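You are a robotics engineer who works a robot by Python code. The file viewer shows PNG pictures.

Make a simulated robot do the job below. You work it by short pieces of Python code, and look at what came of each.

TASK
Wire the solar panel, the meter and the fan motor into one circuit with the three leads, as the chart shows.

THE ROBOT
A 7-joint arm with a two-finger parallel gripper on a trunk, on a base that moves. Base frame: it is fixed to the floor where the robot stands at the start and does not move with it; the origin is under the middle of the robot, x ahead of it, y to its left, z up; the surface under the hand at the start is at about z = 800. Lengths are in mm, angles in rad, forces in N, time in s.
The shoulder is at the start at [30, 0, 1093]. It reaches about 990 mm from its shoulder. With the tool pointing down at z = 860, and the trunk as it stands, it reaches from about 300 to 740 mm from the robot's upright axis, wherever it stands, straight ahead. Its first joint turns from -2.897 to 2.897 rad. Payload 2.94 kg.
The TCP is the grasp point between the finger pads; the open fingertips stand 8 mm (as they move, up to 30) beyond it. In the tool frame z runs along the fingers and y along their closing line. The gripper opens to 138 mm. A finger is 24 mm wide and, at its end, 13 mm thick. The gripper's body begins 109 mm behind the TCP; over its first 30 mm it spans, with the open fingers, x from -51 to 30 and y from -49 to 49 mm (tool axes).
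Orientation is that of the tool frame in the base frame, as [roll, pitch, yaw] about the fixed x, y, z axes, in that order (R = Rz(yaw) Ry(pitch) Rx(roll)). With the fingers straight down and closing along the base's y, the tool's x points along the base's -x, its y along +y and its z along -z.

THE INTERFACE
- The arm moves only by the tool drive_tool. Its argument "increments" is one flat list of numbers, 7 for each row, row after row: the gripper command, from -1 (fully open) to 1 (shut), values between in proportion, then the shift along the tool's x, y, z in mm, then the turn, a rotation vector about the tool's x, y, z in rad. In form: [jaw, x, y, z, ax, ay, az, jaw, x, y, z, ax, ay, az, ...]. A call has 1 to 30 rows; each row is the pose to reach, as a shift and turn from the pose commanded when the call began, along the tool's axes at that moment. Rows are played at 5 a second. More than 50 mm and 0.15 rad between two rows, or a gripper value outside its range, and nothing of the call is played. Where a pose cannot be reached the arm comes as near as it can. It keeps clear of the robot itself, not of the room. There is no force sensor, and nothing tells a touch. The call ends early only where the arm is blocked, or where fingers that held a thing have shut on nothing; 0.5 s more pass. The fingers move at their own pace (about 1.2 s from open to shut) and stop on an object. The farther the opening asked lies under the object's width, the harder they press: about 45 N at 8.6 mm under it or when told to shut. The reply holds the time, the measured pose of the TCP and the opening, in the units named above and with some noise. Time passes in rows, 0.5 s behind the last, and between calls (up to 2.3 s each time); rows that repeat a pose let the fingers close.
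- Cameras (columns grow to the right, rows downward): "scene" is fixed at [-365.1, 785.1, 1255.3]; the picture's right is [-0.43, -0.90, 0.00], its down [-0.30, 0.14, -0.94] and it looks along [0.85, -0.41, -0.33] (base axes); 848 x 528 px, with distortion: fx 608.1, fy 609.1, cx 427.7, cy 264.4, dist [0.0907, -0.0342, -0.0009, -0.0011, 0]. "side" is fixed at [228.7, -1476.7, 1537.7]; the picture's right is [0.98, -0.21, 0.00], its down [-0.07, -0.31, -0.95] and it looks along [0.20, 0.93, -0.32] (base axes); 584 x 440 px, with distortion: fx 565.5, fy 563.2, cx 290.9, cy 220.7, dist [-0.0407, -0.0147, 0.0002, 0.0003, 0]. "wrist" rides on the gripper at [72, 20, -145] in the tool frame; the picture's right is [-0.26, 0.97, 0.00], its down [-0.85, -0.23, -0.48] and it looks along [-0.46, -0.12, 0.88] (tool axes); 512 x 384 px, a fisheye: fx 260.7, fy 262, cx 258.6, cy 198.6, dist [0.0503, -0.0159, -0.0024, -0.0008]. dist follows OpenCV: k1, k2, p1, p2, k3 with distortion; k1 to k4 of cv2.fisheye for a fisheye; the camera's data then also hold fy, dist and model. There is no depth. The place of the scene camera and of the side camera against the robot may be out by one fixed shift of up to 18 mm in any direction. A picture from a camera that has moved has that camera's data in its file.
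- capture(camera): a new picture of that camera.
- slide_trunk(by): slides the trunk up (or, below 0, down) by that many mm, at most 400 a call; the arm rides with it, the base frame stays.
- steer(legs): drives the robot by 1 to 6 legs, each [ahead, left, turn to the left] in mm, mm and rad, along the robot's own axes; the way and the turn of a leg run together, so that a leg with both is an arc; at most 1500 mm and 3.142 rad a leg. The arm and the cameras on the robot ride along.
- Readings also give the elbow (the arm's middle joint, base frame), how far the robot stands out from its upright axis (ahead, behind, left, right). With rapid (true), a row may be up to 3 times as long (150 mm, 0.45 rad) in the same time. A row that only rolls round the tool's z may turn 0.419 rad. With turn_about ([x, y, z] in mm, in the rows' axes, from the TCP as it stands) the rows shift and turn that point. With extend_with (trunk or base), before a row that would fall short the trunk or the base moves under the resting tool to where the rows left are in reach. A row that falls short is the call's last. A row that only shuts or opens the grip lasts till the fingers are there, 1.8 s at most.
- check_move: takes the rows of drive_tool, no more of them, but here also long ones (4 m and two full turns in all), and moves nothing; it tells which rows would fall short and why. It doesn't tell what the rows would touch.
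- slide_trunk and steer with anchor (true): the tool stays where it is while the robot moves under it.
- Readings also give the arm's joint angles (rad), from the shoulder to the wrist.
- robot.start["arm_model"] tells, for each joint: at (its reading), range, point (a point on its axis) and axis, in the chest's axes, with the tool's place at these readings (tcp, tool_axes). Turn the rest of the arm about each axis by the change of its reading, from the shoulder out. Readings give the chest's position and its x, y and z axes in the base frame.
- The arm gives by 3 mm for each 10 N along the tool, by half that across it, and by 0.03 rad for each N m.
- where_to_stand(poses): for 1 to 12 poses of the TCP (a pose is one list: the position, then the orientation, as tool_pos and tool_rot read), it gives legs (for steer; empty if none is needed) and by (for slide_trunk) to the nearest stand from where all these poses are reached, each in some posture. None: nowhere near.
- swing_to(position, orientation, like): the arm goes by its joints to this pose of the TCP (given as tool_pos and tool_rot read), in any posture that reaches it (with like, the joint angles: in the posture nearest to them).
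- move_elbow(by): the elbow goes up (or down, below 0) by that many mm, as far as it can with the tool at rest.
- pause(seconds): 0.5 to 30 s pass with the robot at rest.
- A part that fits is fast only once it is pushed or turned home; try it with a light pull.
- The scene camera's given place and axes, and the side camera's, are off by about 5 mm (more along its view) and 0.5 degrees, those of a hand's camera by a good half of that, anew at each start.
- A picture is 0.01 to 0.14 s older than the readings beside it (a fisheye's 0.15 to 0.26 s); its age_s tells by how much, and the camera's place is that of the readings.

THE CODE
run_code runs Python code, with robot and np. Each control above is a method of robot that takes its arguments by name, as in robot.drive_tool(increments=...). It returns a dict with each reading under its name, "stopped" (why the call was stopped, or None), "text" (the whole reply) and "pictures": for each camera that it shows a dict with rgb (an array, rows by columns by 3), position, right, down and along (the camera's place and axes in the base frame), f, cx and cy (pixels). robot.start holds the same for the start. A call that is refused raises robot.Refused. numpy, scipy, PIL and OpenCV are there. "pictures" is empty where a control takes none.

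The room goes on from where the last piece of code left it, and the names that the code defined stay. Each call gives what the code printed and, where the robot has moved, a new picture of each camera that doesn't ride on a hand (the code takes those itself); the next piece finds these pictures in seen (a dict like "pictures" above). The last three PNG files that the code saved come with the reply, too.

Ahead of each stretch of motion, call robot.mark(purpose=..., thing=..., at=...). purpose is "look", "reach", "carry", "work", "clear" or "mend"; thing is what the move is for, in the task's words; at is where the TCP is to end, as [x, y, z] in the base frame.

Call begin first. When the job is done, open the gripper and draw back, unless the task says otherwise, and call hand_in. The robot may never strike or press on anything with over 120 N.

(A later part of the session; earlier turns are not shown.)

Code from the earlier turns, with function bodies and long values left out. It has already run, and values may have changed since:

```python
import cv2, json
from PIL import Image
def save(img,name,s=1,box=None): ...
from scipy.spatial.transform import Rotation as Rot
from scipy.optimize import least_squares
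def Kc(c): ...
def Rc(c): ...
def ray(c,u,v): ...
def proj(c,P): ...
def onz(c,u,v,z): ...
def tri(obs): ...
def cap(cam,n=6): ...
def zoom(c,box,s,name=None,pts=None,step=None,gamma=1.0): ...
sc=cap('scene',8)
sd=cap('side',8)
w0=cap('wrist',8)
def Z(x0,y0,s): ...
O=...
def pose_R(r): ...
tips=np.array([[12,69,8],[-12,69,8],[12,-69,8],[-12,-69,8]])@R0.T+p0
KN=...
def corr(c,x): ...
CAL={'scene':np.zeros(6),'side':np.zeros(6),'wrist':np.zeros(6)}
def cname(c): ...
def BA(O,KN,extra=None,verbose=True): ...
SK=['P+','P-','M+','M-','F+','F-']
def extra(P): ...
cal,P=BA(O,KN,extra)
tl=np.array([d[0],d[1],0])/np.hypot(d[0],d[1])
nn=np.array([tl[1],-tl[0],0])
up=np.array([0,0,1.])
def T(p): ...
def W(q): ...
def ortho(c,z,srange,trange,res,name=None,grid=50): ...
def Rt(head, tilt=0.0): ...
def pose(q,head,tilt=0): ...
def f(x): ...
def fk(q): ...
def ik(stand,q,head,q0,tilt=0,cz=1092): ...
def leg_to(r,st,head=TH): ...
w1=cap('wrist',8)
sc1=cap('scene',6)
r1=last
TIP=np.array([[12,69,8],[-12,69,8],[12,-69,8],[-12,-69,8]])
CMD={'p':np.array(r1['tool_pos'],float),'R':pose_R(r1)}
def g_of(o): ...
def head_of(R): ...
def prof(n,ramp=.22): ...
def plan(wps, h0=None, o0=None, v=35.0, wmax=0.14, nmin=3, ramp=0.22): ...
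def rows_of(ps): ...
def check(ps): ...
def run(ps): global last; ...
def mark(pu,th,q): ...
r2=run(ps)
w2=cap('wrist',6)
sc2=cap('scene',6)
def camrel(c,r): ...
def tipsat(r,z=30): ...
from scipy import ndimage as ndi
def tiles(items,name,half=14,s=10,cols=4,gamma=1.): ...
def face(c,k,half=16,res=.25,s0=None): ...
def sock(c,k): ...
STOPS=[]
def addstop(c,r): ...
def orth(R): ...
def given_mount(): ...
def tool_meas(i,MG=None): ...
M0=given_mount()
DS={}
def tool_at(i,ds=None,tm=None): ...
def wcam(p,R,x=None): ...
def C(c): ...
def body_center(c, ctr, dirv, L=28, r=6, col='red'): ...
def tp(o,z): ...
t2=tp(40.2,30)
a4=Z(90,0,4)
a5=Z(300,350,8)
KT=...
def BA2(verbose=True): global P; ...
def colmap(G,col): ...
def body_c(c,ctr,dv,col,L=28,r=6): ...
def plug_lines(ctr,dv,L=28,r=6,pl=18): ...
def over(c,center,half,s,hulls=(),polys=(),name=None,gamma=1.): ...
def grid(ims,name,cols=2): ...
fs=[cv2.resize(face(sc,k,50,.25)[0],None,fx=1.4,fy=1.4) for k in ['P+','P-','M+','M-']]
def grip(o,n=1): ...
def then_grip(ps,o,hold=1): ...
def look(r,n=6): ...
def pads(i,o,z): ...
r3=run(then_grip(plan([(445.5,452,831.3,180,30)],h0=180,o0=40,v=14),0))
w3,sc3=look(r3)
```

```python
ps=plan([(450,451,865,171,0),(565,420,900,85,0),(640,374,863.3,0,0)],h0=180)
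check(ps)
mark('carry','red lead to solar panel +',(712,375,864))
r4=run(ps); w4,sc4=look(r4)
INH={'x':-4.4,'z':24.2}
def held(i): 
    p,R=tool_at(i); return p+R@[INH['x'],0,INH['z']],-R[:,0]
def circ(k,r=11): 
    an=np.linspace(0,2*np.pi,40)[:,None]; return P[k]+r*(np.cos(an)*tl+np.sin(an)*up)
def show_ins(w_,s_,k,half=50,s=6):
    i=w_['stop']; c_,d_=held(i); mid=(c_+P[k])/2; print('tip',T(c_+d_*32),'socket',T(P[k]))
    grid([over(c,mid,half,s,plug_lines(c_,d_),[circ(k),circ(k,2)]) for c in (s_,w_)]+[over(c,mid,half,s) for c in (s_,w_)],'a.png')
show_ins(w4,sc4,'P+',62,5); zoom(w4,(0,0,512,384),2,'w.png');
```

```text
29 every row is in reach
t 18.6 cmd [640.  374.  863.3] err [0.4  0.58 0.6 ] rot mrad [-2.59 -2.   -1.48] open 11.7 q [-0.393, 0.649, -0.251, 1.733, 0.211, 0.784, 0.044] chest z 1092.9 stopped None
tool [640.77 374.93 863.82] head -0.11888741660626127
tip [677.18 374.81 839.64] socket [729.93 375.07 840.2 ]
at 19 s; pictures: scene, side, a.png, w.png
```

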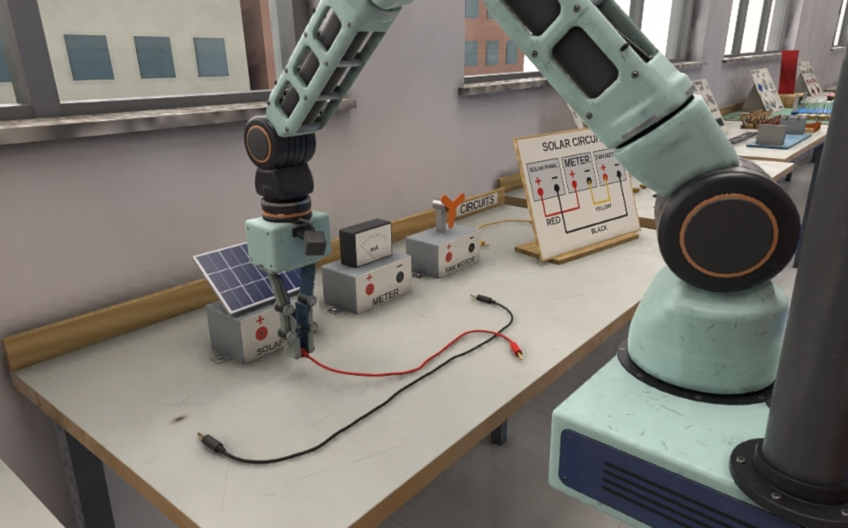

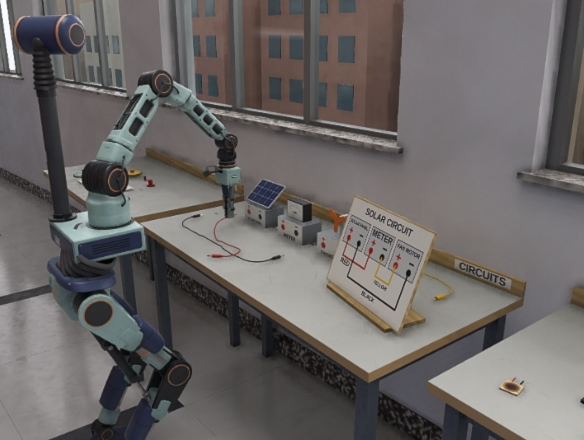

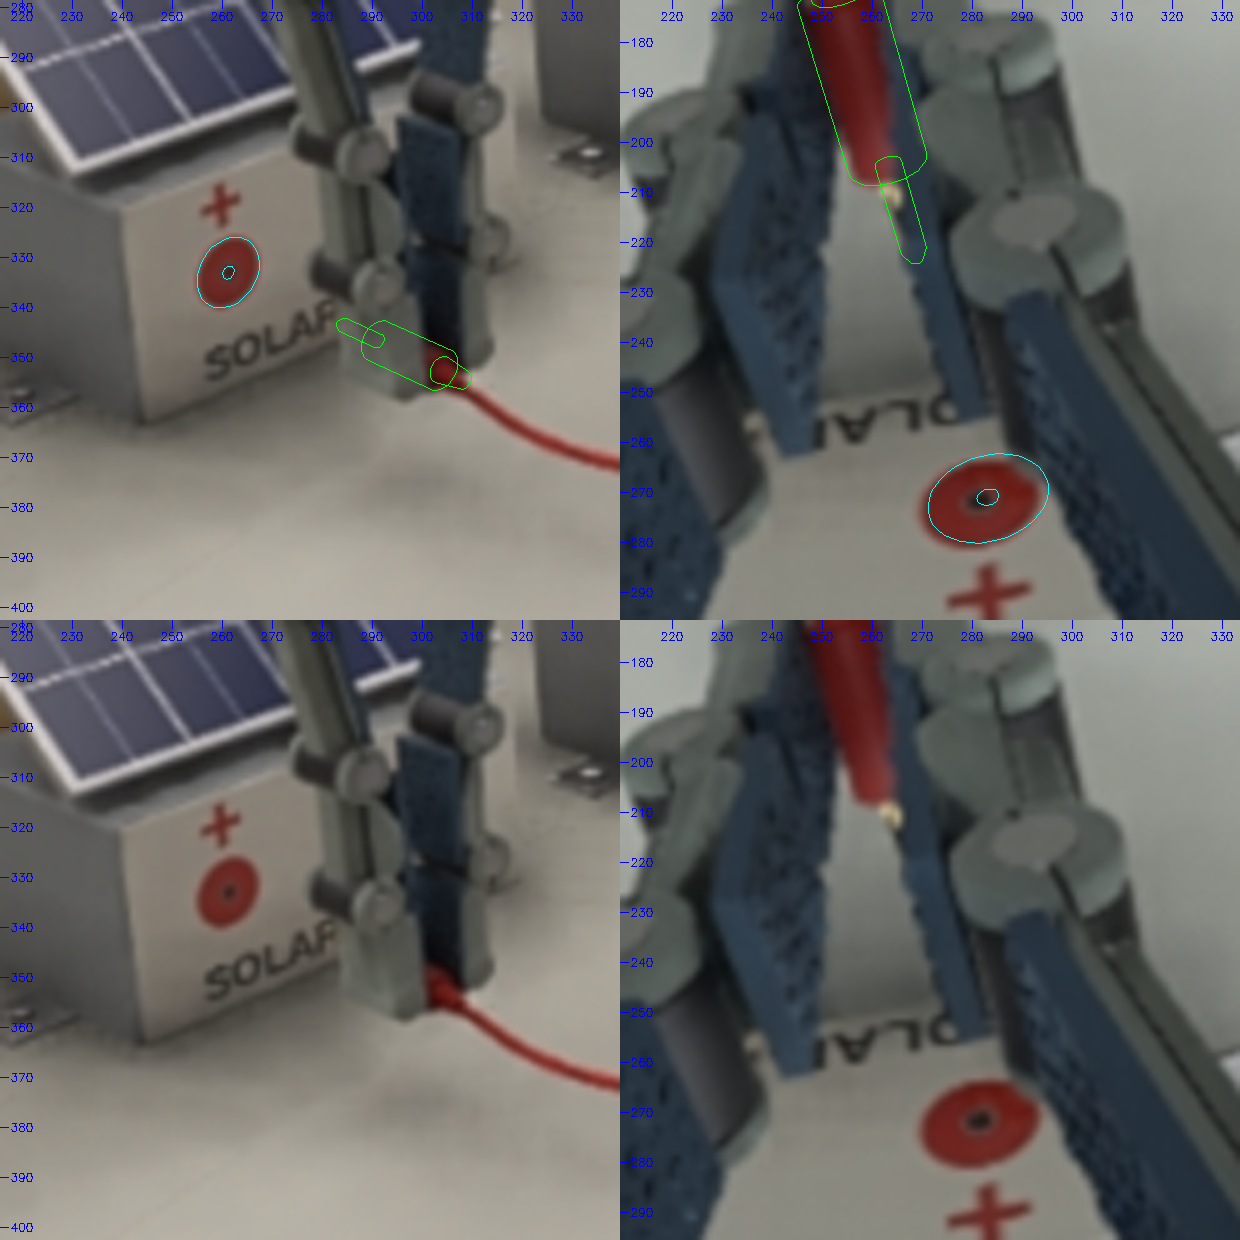

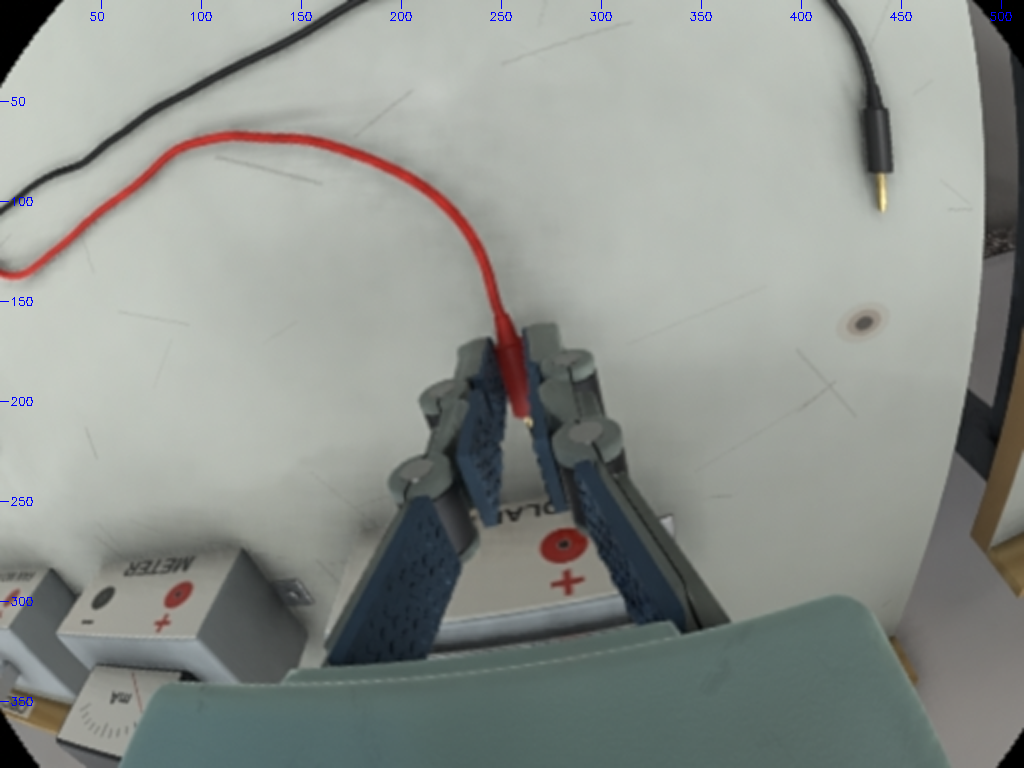

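```python
w4b=cap('wrist',6); print(w4b['position']-w4['position'],(Rc(w4b)-Rc(w4))*1000); w4b['stop']=4
def blob(c,uv,half=6):
    x0,y0=int(round(uv[0]))-half,int(round(uv[1]))-half; G=c['rgb'][y0:y0+2*half+1,x0:x0+2*half+1,1].astype(float)
    wt=np.clip((G.min()+G.max())/2-G,0,None); yy,xx=np.mgrid[:G.shape[0],:G.shape[1]]; return x0+(wt*xx).sum()/wt.sum(),y0+(wt*yy).sum()/wt.sum()
def sock2(c,k):
    # robust circle fit to the ring's outer edge in the face plane
    im,Q=face(c,k,18); G=im[...,1].astype(float); n=G.shape[0]//2; ctr=np.zeros(2)
    for it in range(2):
        pts=[]
        for an in np.linspace(0,2*np.pi,72,endpoint=False):
            rr=np.arange(6.5,15,.1); v=ndi.map_coordinates(G,[n+4*(ctr[1]+rr*np.sin(an)),n+4*(ctr[0]+rr*np.cos(an))],order=1,mode='nearest')
            lo_,hi_=v[:15].mean(),v[-18:].mean()
            j=np.argmax(v>(lo_+hi_)/2); pts.append((ctr[0]+rr[j]*np.cos(an),ctr[1]+rr[j]*np.sin(an),hi_-lo_))
        pts=np.array(pts); pts=pts[pts[:,2]>.8*np.percentile(pts[:,2],75)]
        s=least_squares(lambda x:np.hypot(pts[:,0]-x[0],pts[:,1]-x[1])-x[2],[*ctr,11],loss='cauchy',f_scale=.25); ctr=s.x[:2]
    q=T(P[k])-[0,ctr[0],ctr[1]]; return proj(C(c),W(q)),q,s.x[2],len(pts)
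for k in ['P+','M+','M-']:
    print(k,sock2(w4,k),sock2(w4b,k))
print(blob(w4,proj(C(w4),P['stain'])),blob(w4b,proj(C(w4),P['stain'])))
for k in ['P+','M+','M-']: O[k].append((w4b,*sock2(w4b,k)[0]))
O['stain'].append((w4b,*blob(w4b,blob(w4b,proj(C(w4),P['stain'])))))
for c in (w3,w4b): O['BLc'].append((c,*body_c(c,P['BLc'],nn,'black')[0]))
def extra(P):
    z=np.array([P[k][2] for k in SK])
    return list((z-z.mean())/.2)+[(P['stain'][2]-P['tFR'][2])/1,(P['cTL'][2]-P['cTR'][2])/1,(P['c1'][2]-P['c6'][2])/.5,(z.mean()-P['stain'][2]-38)/.7,(P['BLc'][2]-P['stain'][2]-6)/.4]
BA2()
show_ins(w4b,sc4,'P+',62,5)
c_,d_=held(4)
grid([over(c,c_,30,10,plug_lines(c_,d_),pads(4,11.7,28.7)) for c in (sc4,w4b)]+[over(c,c_,30,10,gamma=.7) for c in (sc4,w4b)],'b.png')
```

```text
[0. 0. 0.] [[0. 0. 0.]
 [0. 0. 0.]
 [0. 0. 0.]]
P+ (array([281.45, 272.03]), array([729.93, 373.51, 841.19]), np.float64(10.8510852744423), 55) (array([281.46, 272.02]), array([729.93, 373.53, 841.17]), np.float64(10.866640410376645), 55)
M+ (array([ 88.75, 296.91]), array([730.31, 142.69, 838.89]), np.float64(10.918263931488001), 69) (array([ 88.76, 296.91]), array([730.31, 142.7 , 838.89]), np.float64(10.918493931708115), 68)
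M- (array([ 51.17, 298.53]), array([730.36,  61.22, 838.26]), np.float64(10.89222827279597), 63) (array([ 51.17, 298.53]), array([730.36,  61.22, 838.26]), np.float64(10.893631816140658), 63)
(np.float64(431.5995031741651), np.float64(161.1286226883798)) (np.float64(431.5937840785169), np.float64(161.12540894220282))
cost 59.873326749760615 284
scene [  4.84  -9.16 -11.98] [ 2.    2.56 -8.71]
side [-4.33 -2.73 -5.07] [ 3.63  1.11 -3.58]
wrist [ 0.97 -2.39 -3.96] [ 1.47 -0.32  4.27]
P+ [730.46 374.19 840.1 ] [0.1, 0.1, 0.0, 0.1]
P- [730.21 294.39 840.07] [0.0, 0.0, 0.0]
M+ [729.79 144.63 840.08] [0.1, 0.1, 0.1, 0.1]
M- [729.6   64.73 840.09] [0.2, 0.1, 0.1, 0.2]
F+ [730.04 -85.35 840.06] [0.0, 0.0, 0.1, 0.1]
F- [ 730.07 -165.4   840.03] [0.0, 0.1, 0.1]
BLt [617.44 547.72 807.76] [0.3, 0.2]
RLt [411.16 452.34 804.42] [0.2, 0.4, 0.3]
BLc [587.4  547.15 806.13] [1.1, 0.1, 0.3, 0.2, 0.7, 0.4, 1.7]
BRc [588.22 -11.48 806.4 ] [0.3, 0.3, 0.2, 0.2]
RLc [442.36 452.65 806.81] [0.6, 0.4, 0.1, 0.2, 0.3]
RRc [442.1  133.6  806.65] [0.5, 0.5, 0.4, 0.1]
stain [676.04 540.21 800.47] [0.1, 0.4, 0.7, 0.3, 0.5]
last stop [640.32 375.38 863.79] [-0.59  0.22 -0.03] [-0.12  0.29  4.29]
tip [676.73 375.42 839.6 ] socket [730.46 374.19 840.1 ]
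at 19 s; pictures: a.png, b.png
```

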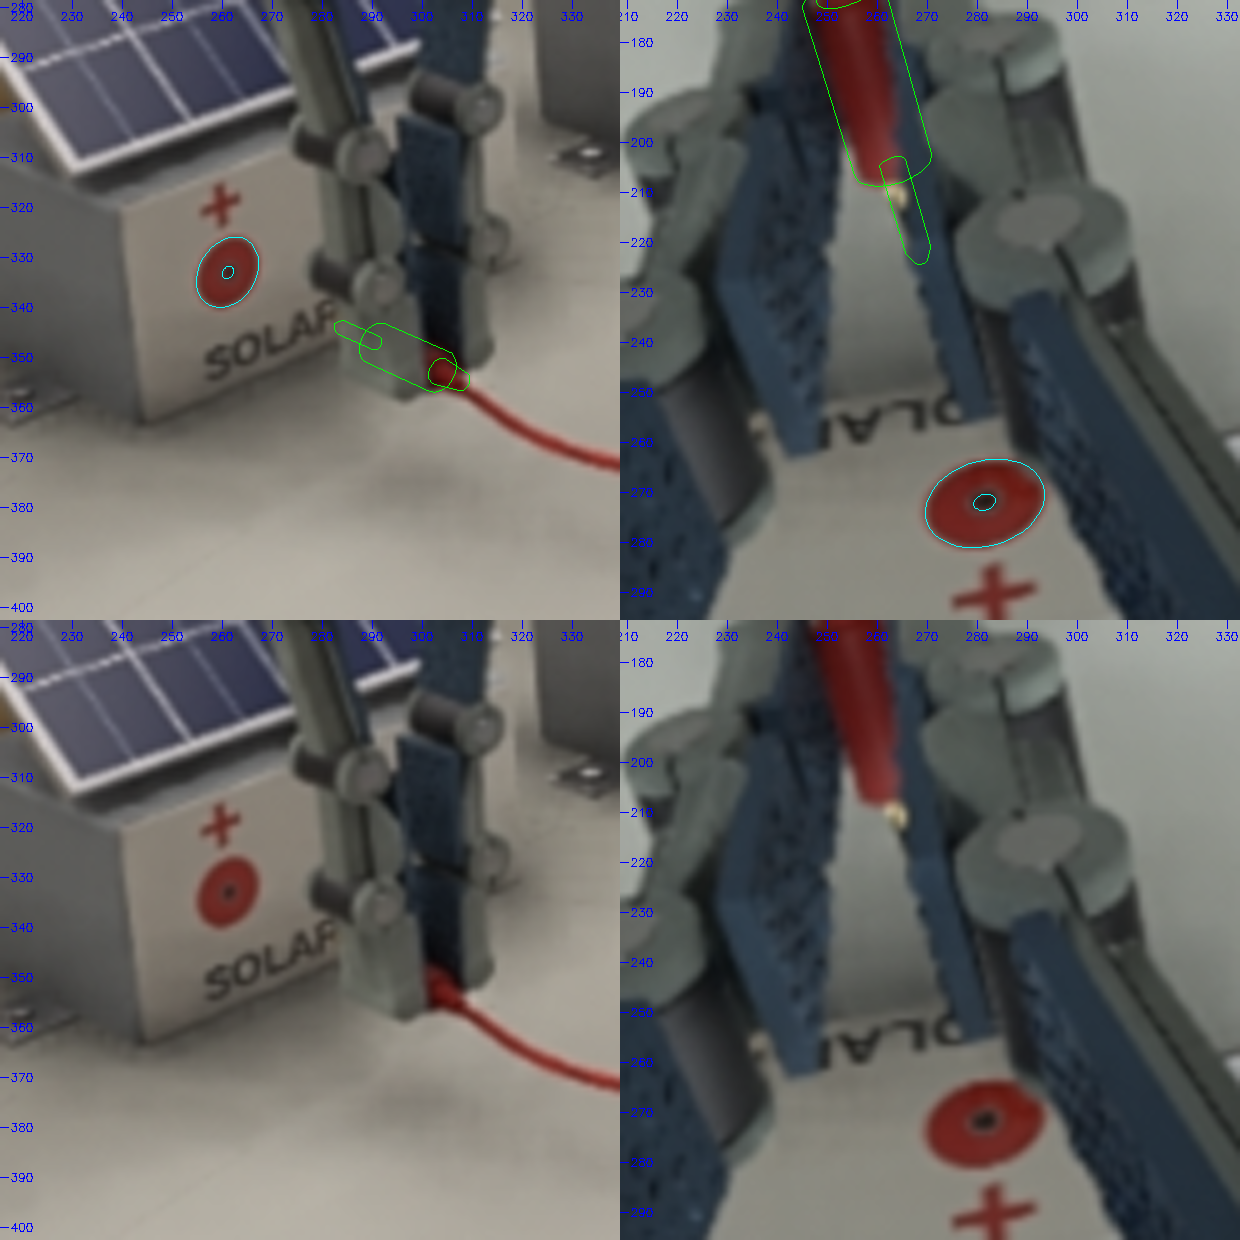

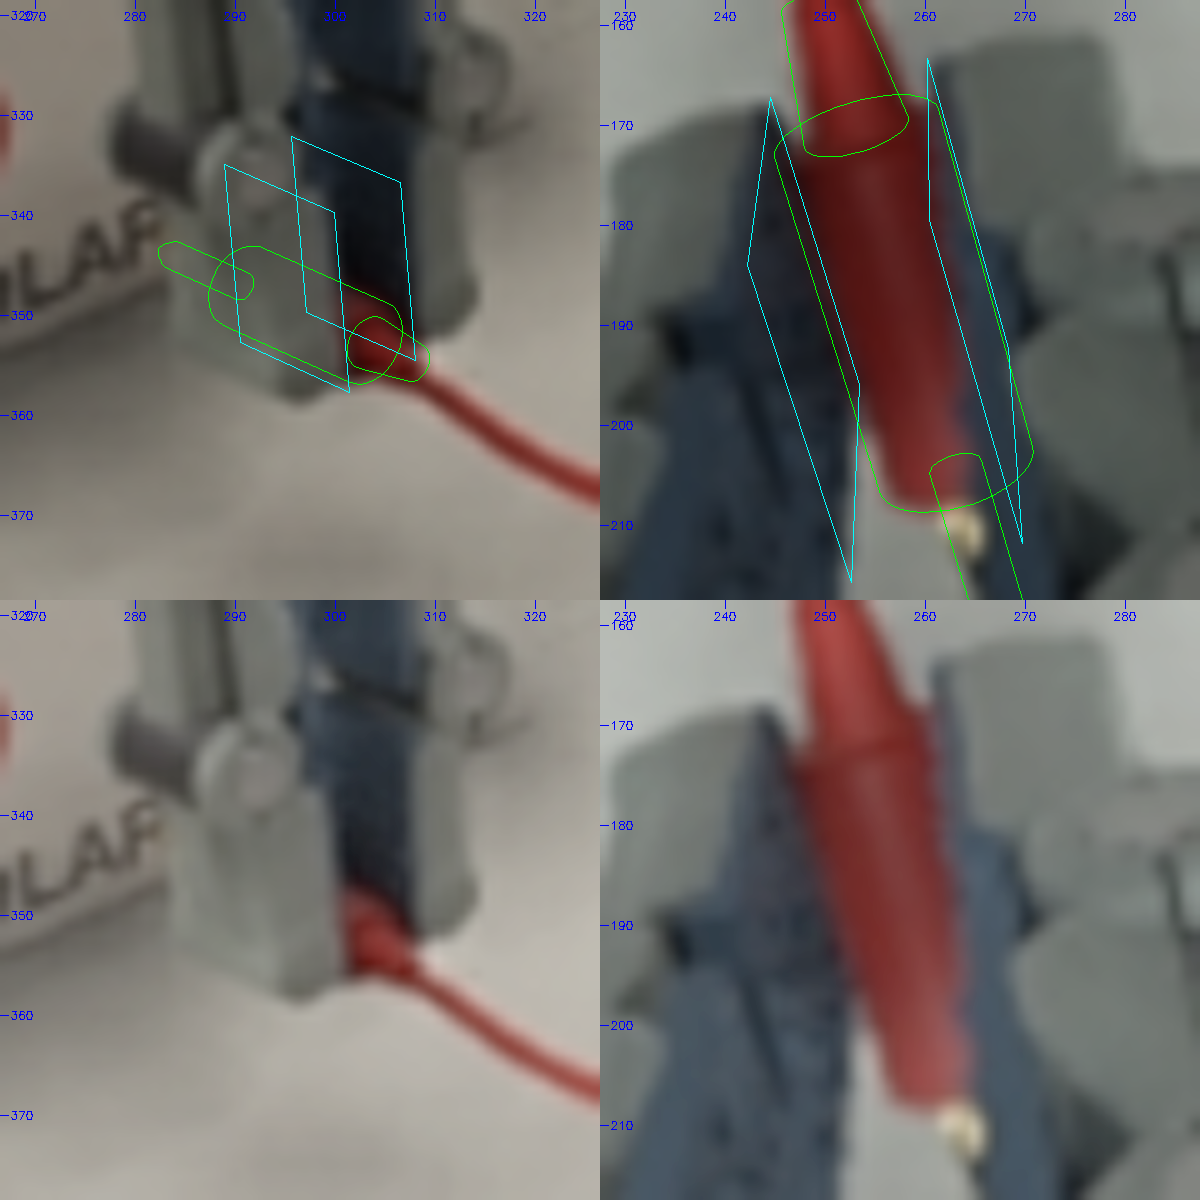

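```python
SIG={'p':.5,'r':np.array([.002,.002,.004])}
def BA2(verbose=True,nfev=12):
    keys=list(O); ns=len(STOPS); MG=given_mount(); tms=[tool_meas(i,MG) for i in range(ns)]
    used=sorted({o[0]['stop'] for k in keys for o in O[k] if 'stop' in o[0]}|{k[3] for k in KT}); nu=len(used)
    P0=np.array([P[k] if k in P else tri([(C(o[0]),o[1],o[2]) for o in O[k]])[0] for k in keys])
    def unpack(x): return {'scene':x[:6],'side':x[6:12],'wrist':x[12:18]},x[18:21],dict(zip(used,x[21:21+6*nu].reshape(nu,6))),dict(zip(keys,x[21+6*nu:].reshape(-1,3)))
    def f(x):
        cal,sh,ds,P=unpack(x); tl_={i:tool_at(i,ds[i],tms[i]) for i in used}
        cams={'scene':corr(sc,cal['scene']),'side':corr(sd,cal['side'])}
        for i in used: cams[i]=wcam(*tl_[i],cal['wrist'])
        grp={}
        for k in keys:
            for o in O[k]: grp.setdefault(o[0].get('stop',cname(o[0])),[]).append((*P[k],o[1],o[2],.15 if k in SK else .25 if k=='stain' else .8 if k[:2] in('BL','BR') else .45))
        for c,u,v,i,p in KT: grp.setdefault(c.get('stop',cname(c)),[]).append((*(tl_[i][0]+tl_[i][1]@p),u,v,.5))
        r=[]
        for g,v in grp.items():
            v=np.array(v); r+=list(((proj(cams[g],v[:,:3]).reshape(-1,2)-v[:,3:5])/v[:,5:]).ravel())
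        for n in ['scene','side']: r+=list((cal[n][:3]-sh)/5)+list(cal[n][3:]/.008)
        D=np.array(list(ds.values()))
        r+=list(sh/10)+list(cal['wrist'][:3]/2.5)+list(cal['wrist'][3:]/.005)+list((D[:,:3]/SIG['p']).ravel())+list((D[:,3:]/SIG['r']).ravel())
        r+=extra(P); z=np.array([P[k][2] for k in ['RLc','RRc','BLc','BRc']]); r+=list((z-z.mean())/.3)
        S_=np.array([T(P[k]) for k in SK]); r+=list((S_[:,0]-np.polyval(np.polyfit(S_[:,1],S_[:,0],1),S_[:,1]))/.2)
        return np.array(r)
    x0=np.r_[CAL['scene'],CAL['side'],CAL['wrist'],(CAL['scene'][:3]+CAL['side'][:3])/2,np.ravel([DS.get(i,np.zeros(6)) for i in used]),P0.ravel()]
    s=least_squares(f,x0,x_scale='jac',loss='soft_l1',f_scale=2,max_nfev=nfev)
    cal,sh,ds,Pn=unpack(s.x); CAL.update(cal); DS.update(ds); P.update(Pn)
    print('cost',s.cost,len(s.fun))
    for n in cal: print(n,cal[n][:3],cal[n][3:]*1000)
    for k in keys:
        if k in SK or (verbose and k[0] in 'RBYs'): print(k,T(P[k]),[round(float(np.linalg.norm(proj(C(o[0]),P[k])-o[1:3])),1) for o in O[k]])
    for i in used: print('stop',i,T(tool_at(i)[0]),T(ds[i][:3]),T(ds[i][3:])*1000)
t4=tp(11.7,28.7)
KT+=[(w4b,260.6,163.5,4,t4[0]),(w4b,244.7,167.7,4,t4[2])]
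BA2()
c_,d_=held(4); print(T(c_+32*d_),T(d_)*100)
# in-hand tip from the scene picture at the grasp
p,R=tool_at(3); o,d=ray(C(sc3),322+512/9-.5,416+(1050-630)/9-.5); o=R.T@(o-p); d=R.T@d; print('tip sphere in tool',o-d*o[1]/d[1])
o,d=ray(C(sc3),322+410/9-.5,416+(997-630)/9-.5); o=R.T@(o-p); d=R.T@d; print('pin base in tool',o-d*o[1]/d[1])
```

```text
cost 40.89964642340636 294
scene [  5.23  -9.51 -11.89] [ 2.5   3.23 -7.76]
side [-3.38 -4.84 -2.79] [ 4.62  1.34 -4.11]
wrist [ 0.63 -2.36 -3.56] [ 1.34 -1.3   3.71]
P+ [730.87 374.27 839.44] [0.0, 0.1, 0.1, 0.0]
P- [730.92 294.32 839.39] [0.0, 0.0, 0.0]
M+ [730.97 144.47 839.4 ] [0.0, 0.1, 0.1, 0.0]
M- [731.02  64.54 839.37] [0.0, 0.0, 0.0, 0.0]
F+ [731.09 -85.66 839.38] [0.1, 0.0, 0.1, 0.1]
F- [ 731.13 -165.71  839.35] [0.1, 0.1, 0.1]
BLt [617.68 547.66 807.14] [0.2, 0.2]
RLt [411.21 452.44 804.38] [0.2, 0.4, 0.3]
BLc [587.07 546.84 806.4 ] [1.7, 0.3, 0.5, 0.4, 0.3, 0.5, 1.2]
BRc [588.6  -11.12 806.61] [0.5, 0.6, 0.2, 0.3]
RLc [442.48 452.68 806.91] [0.4, 0.3, 0.1, 0.2, 0.3]
RRc [442.47 133.82 806.77] [0.4, 0.3, 0.3, 0.2]
stain [675.46 540.44 800.38] [0.1, 0.1, 0.2, 0.1, 0.1]
stop 0 [ 357.04  206.67 1131.81] [ 0.18 -0.03 -0.72] [-0.81 -0.65 -0.57]
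stop 1 [ 347.96  607.83 1131.69] [0.04 0.32 0.21] [-1.08 -0.52  0.02]
stop 2 [443.83 452.69 875.79] [ 0.31 -0.66  0.06] [-0.81 -0.09 -2.08]
stop 3 [446.44 453.23 831.37] [0.14 0.13 0.14] [ 0.25 -0.36  0.27]
stop 4 [639.98 375.22 864.02] [-0.79  0.29  0.2 ] [0.35 0.79 9.89]
[676.37 375.47 839.82] [100.     0.78  -0.01]
tip sphere in tool [-37.44   0.    23.2 ]
pin base in tool [-19.5    0.    23.89]
at 19 s; pictures: none, as the robot has not moved
```

```python
mark('work','red lead into solar panel +',(712,374,863))
r5=run(plan([(675,373.15,862.8,0,0),(699,373.15,862.8,0,0)],h0=0,v=9,ramp=.4)); w5,sc5=look(r5)
def diffplug(wa_,wb_):
    A=colmap(wa_['rgb'],'red')
    return None
def show2(w_,s_,wref,k,name='a.png'):
    c_,d_=held(w_['stop']); print('tip',T(c_+d_*32),'socket',T(P[k]))
    grid([over(s_,c_,30,10,gamma=.7),zoom(w_,(228,160,288,220),10,gamma=.7),over(s_,c_,30,10,plug_lines(c_,d_),pads(w_['stop'],11.7,28.7),gamma=.7),zoom(wref,(228,160,288,220),10,gamma=.7)],name)
show2(w5,sc5,w4b,'P+'); zoom(w5,(160,130,380,320),5,'w.png')
for k in ['M+','M-']: print(k,sock2(w5,k))
uv=proj(C(w5),P['stain']); print(uv,blob(w5,blob(w5,uv)))
```

```text
t 20.9 cmd [699.   373.15 862.8 ] err [-0.18  1.86 -1.  ] rot mrad [-3.59  3.   -1.47] open 11.7 q [-0.342, 0.78, -0.243, 1.489, 0.213, 0.902, 0.038] chest z 1092.9 stopped None
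tool [699.   374.26 861.64] head -0.038888243722874395
tip [735.35 374.16 837.36] socket [730.87 374.27 839.44]
M+ (array([ 62.44, 262.64]), array([730.97, 149.15, 841.28]), np.float64(10.669641915050887), 61)
M- (array([ 27.3 , 268.56]), array([731.02,  70.86, 841.37]), np.float64(10.629274055974395), 39)
[433.56  99.52] (np.float64(432.53804481654765), np.float64(101.40433390790446))
at 21 s; pictures: scene, side, a.png, w.png
```

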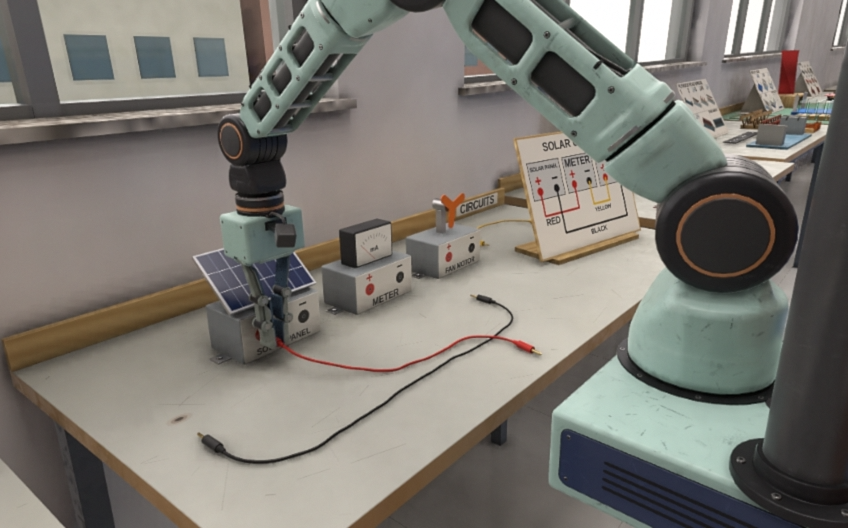

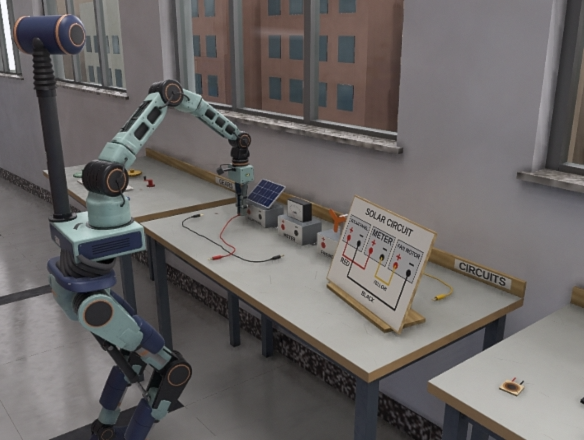

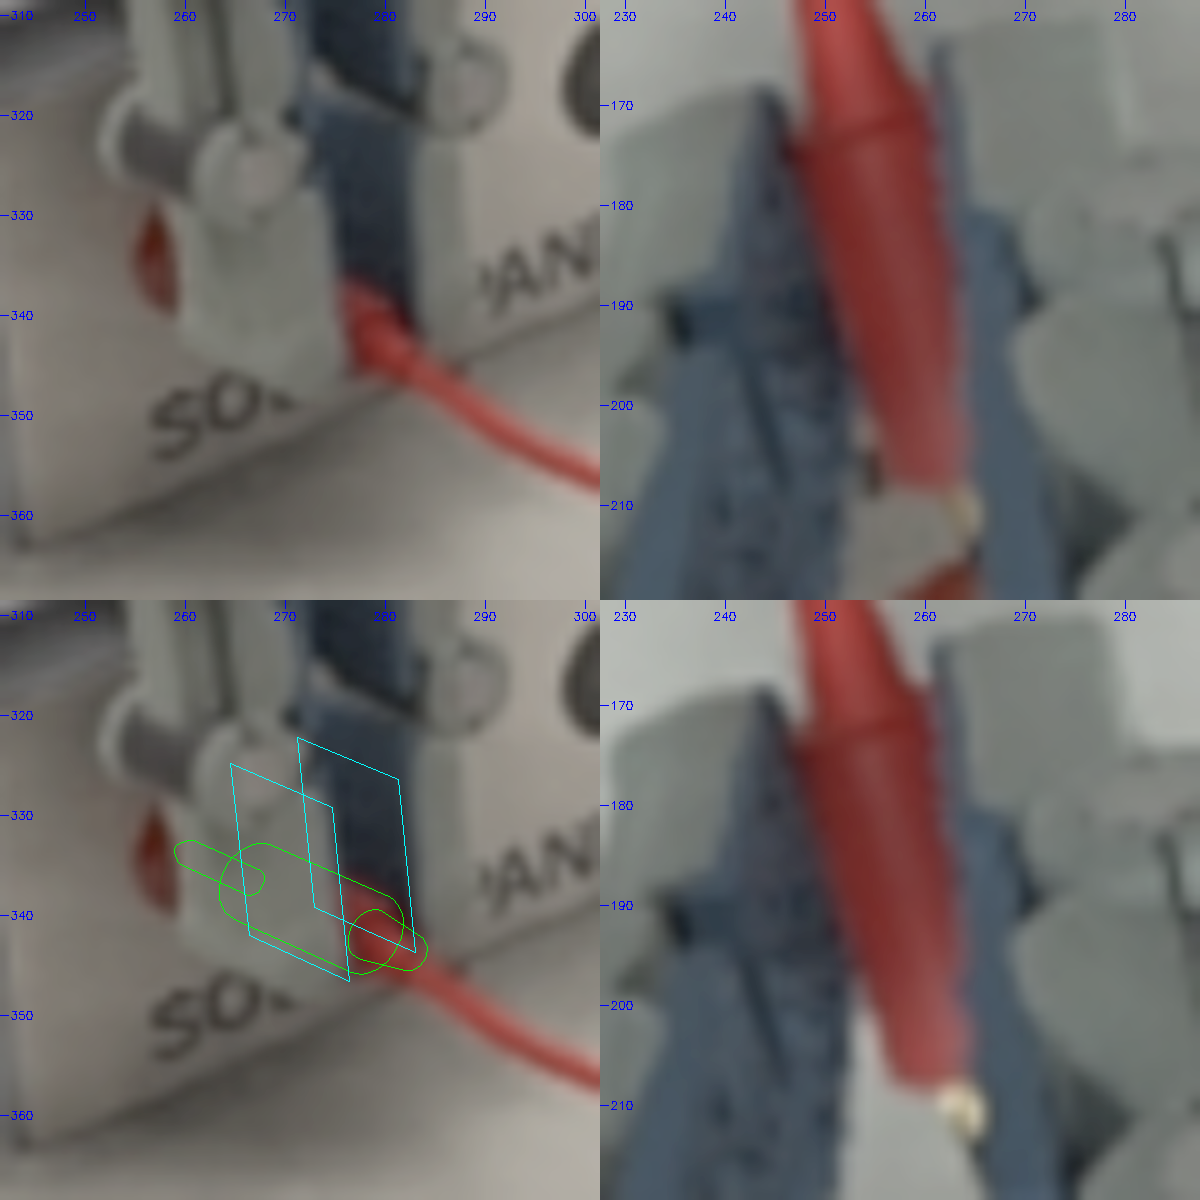

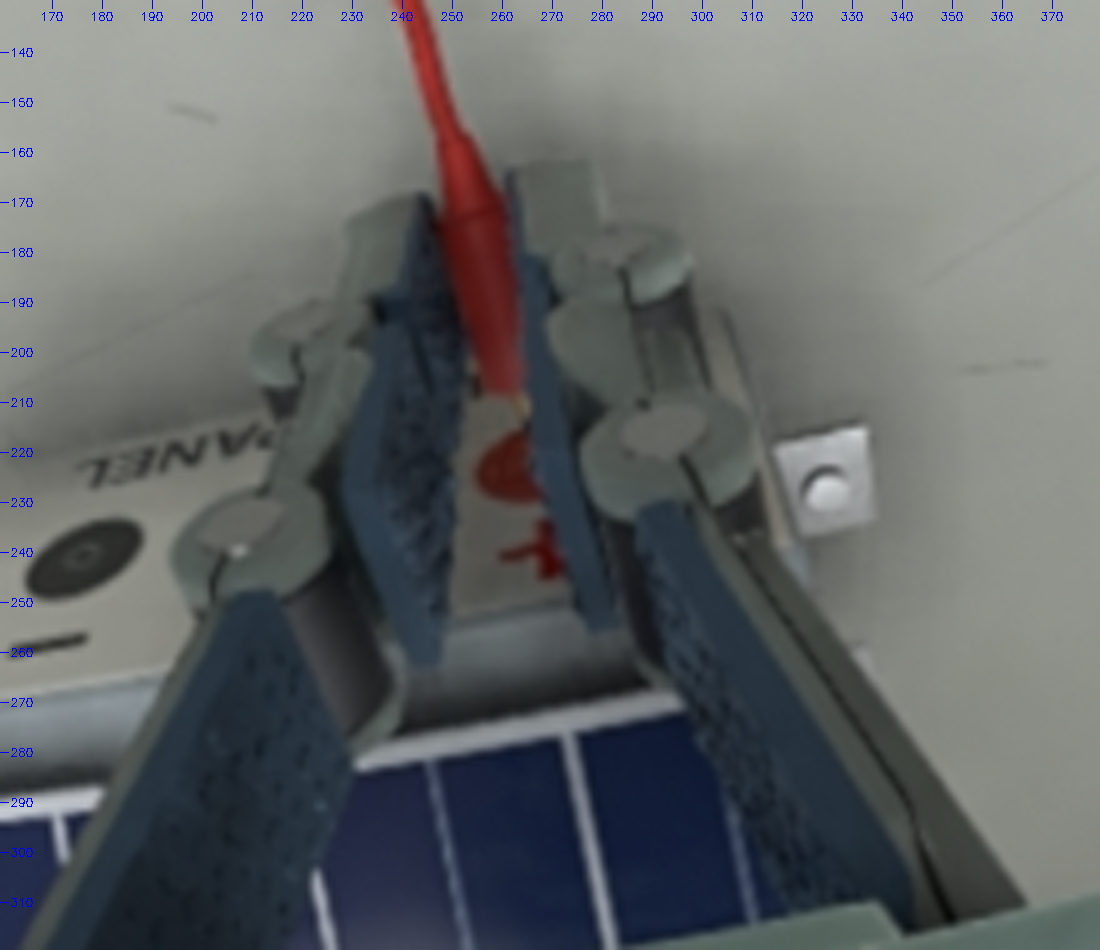

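```python
def pnp(w_,ks,extra_obs=(),verbose=True):
    i=w_['stop']; tm=tool_meas(i)
    for it in range(2):
        obs=[]
        for k in ks:
            if k=='stain': obs.append((P[k],np.array(blob(w_,blob(w_,proj(C(w_),P[k])))),.25))
            else:
                uv,q,rad,n=sock2(w_,k); obs.append((P[k],uv,.15 if n>45 and abs(rad-10.9)<.3 else .6))
        def f(d):
            cam=wcam(*tool_at(i,d,tm)); return np.r_[np.ravel([(proj(cam,p)-uv)/s_ for p,uv,s_ in obs+list(extra_obs)]),d[:3]/1.,d[3:]/[.004,.004,.008]]
        s=least_squares(f,np.zeros(6),x_scale=[1,1,1,.003,.003,.003]); DS[i]=s.x
    p,R=tool_at(i); c_,d_=held(i)
    if verbose: print('pnp tool',T(p),'ds',T(s.x[:3]),T(s.x[3:])*1000,'rot',T(Rot.from_matrix(R@Rt(0).T).as_rotvec())*1000,'res',np.abs(s.fun[:-6]).max().round(1),'\n tip',T(c_+32*d_),'front',T(c_+14*d_))
    return T(c_+32*d_)
pnp(w5,['P-','M+','M-','stain']); print(sock2(w5,'P+'))
c_,d_=held(5)
grid([over(w5,P['P+'],30,10,plug_lines(c_,d_),[circ('P+'),circ('P+',2)],gamma=.7),over(sc5,c_,30,10,plug_lines(c_,d_),pads(5,11.7,28.7),gamma=.7)],'a.png')
```

```text
pnp tool [697.06 374.28 863.11] ds [-1.94  0.02  1.47] [ 0.54  1.34 -0.79] rot [-2.59  3.64 -1.46] res 0.3 
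 tip [733.37 374.16 838.78] front [715.37 374.19 838.85]
(array([268.37, 221.39]), array([730.87, 374.27, 839.38]), np.float64(11.007917838485518), 30)
at 21 s; pictures: a.png
```

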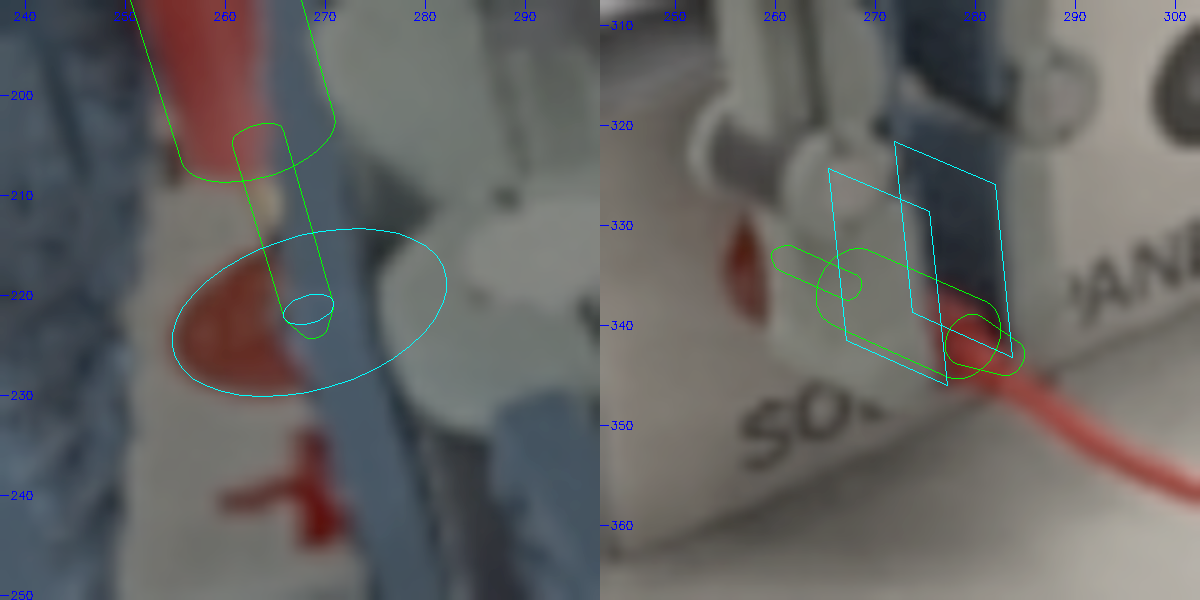

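```python
w5b=cap('wrist',4); w5b['stop']=5; print(w5['age_s'],w5b['age_s'],w5b['position']-w5['position']); pnp(w5b,['P-','M+','M-','stain'])
sc5b=cap('scene',6); sd5=cap('side',6)
def fk_read(r):
    p,R,_=fk(r['joint angles']); A=np.array(r['chest axes']).T; return A@p+r['chest position'],A@R
for r in (r1,r2,r3,r4,r5): print(T(fk_read(r)[0]),T(r['tool_pos']),T(r['chest position']))
for i,(c,r) in enumerate(STOPS): print(camrel(c,r)[0])
keep=DS.pop(5); c_,d_=held(5)
ims=[over(sc5b,c_,25,12,[],pads(5,11.7,28.7),gamma=.7)]
k4=DS.pop(4); ims.append(over(sc4,held(4)[0],25,12,[],pads(4,11.7,28.7),gamma=.7)); DS[4]=k4
DS[5]=keep; ims.append(over(sc5b,c_,25,12,[],pads(5,11.7,28.7),gamma=.7)); ims.append(over(sc4,held(4)[0],25,12,[],pads(4,11.7,28.7),gamma=.7))
grid(ims,'a.png')
```

```text
0.235 0.235 [0. 0. 0.]
pnp tool [697.06 374.28 863.12] ds [-1.95  0.02  1.48] [ 0.51  1.36 -0.81] rot [-2.63  3.65 -1.48] res 0.3 
 tip [733.37 374.16 838.79] front [715.37 374.19 838.86]
[ 348.63  607.2  1131.25] [ 347.75  607.02 1131.7 ] [ 111.27  270.89 1093.4 ]
[443.82 453.48 874.91] [443.47 453.04 876.  ] [ 111.58  271.08 1093.4 ]
[446.59 452.42 831.31] [446.17 452.46 831.  ] [ 111.44  271.03 1093.4 ]
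[641.49 375.26 864.01] [640.4  374.58 863.9 ] [ 111.48  271.12 1092.9 ]
[698.55 372.71 861.81] [698.82 375.01 861.8 ] [ 111.44  271.03 1092.9 ]
[  73.43   19.9  -144.41]
[  72.55   20.92 -143.19]
[  72.67   19.36 -143.25]
[  73.18   19.12 -144.01]
[  71.53   20.54 -143.8 ]
[  72.52   17.88 -143.25]
at 21 s; pictures: a.png
```

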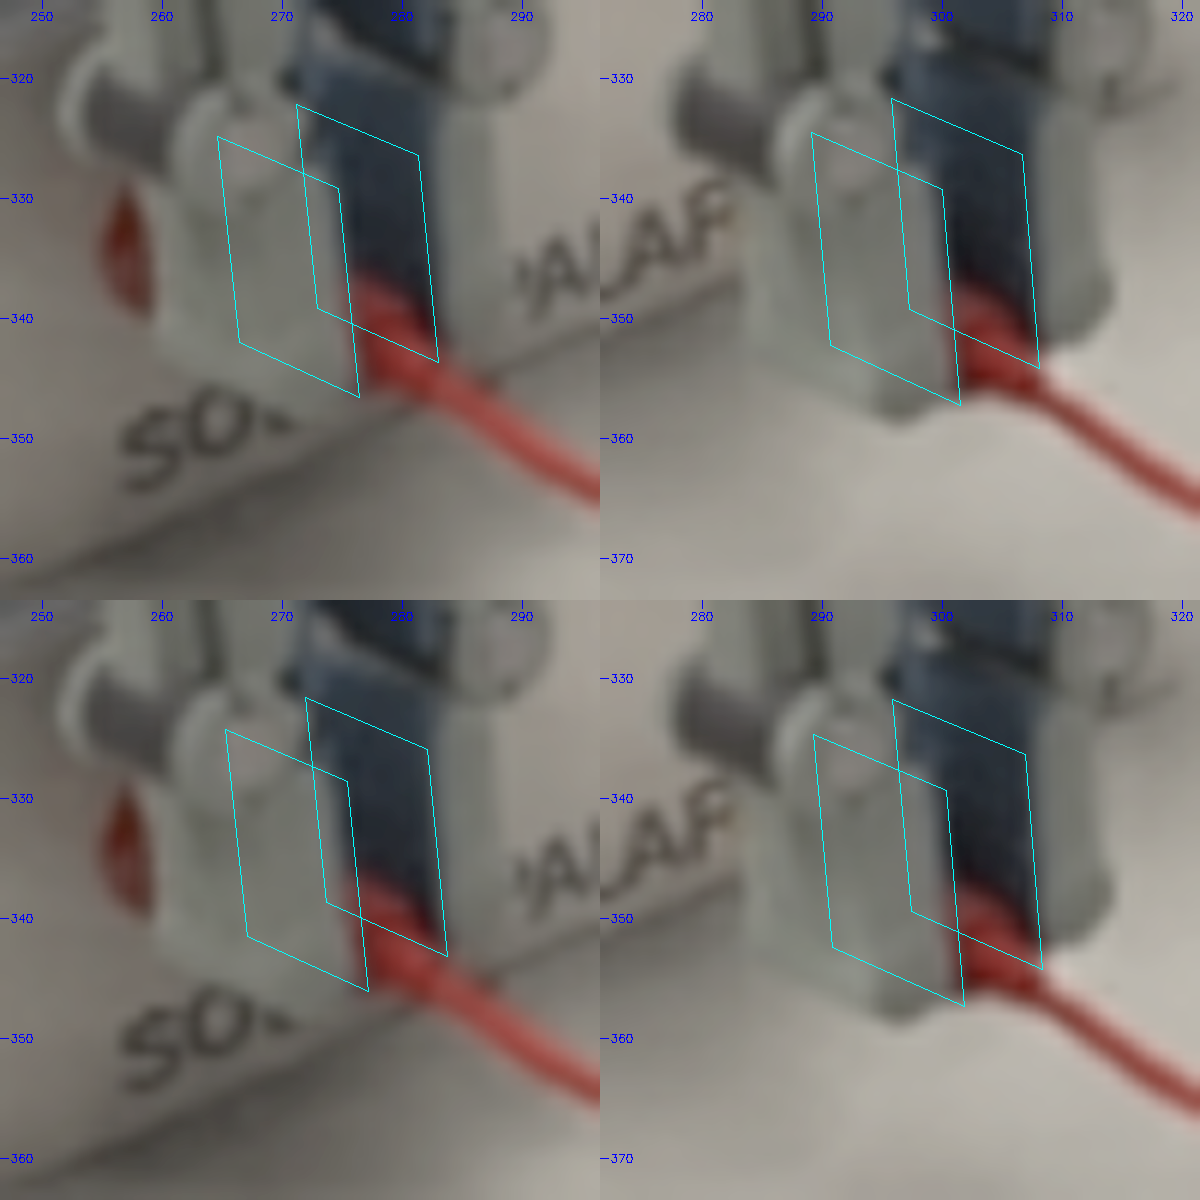

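```python
def settle(ps,n=2): return ps+[ps[-1]]*n
r6=run(settle(plan([(715.3,373.2,863.3,0,0)],h0=0,v=4,ramp=.3))); w6,sc6=look(r6)
pnp(w6,['P-','M+','M-','stain']); show2(w6,sc6,w4b,'P+'); c_,d_=held(6)
over(w6,P['P+'],50,9,plug_lines(c_,d_),[circ('P+'),circ('P+',6)],gamma=.7,name='w.png');
```

```text
t 22.7 cmd [715.3 373.2 863.3] err [-7.05  0.77 -0.6 ] rot mrad [-1.57 24.   -1.46] open 11.7 q [-0.33, 0.82, -0.239, 1.408, 0.213, 0.965, 0.042] chest z 1091.5 stopped None
tool [708.28 373.92 863.15] head -0.10438131996715806
pnp tool [706.98 374.38 863.91] ds [-1.3   0.45  0.75] [-1.05  1.2   0.46] rot [-3.96 25.07 -1.34] res 0.3 
 tip [742.76 374.23 838.8 ] front [724.77 374.26 839.25]
tip [742.76 374.23 838.8 ] socket [730.87 374.27 839.44]
at 23 s; pictures: scene, side, a.png, w.png
```

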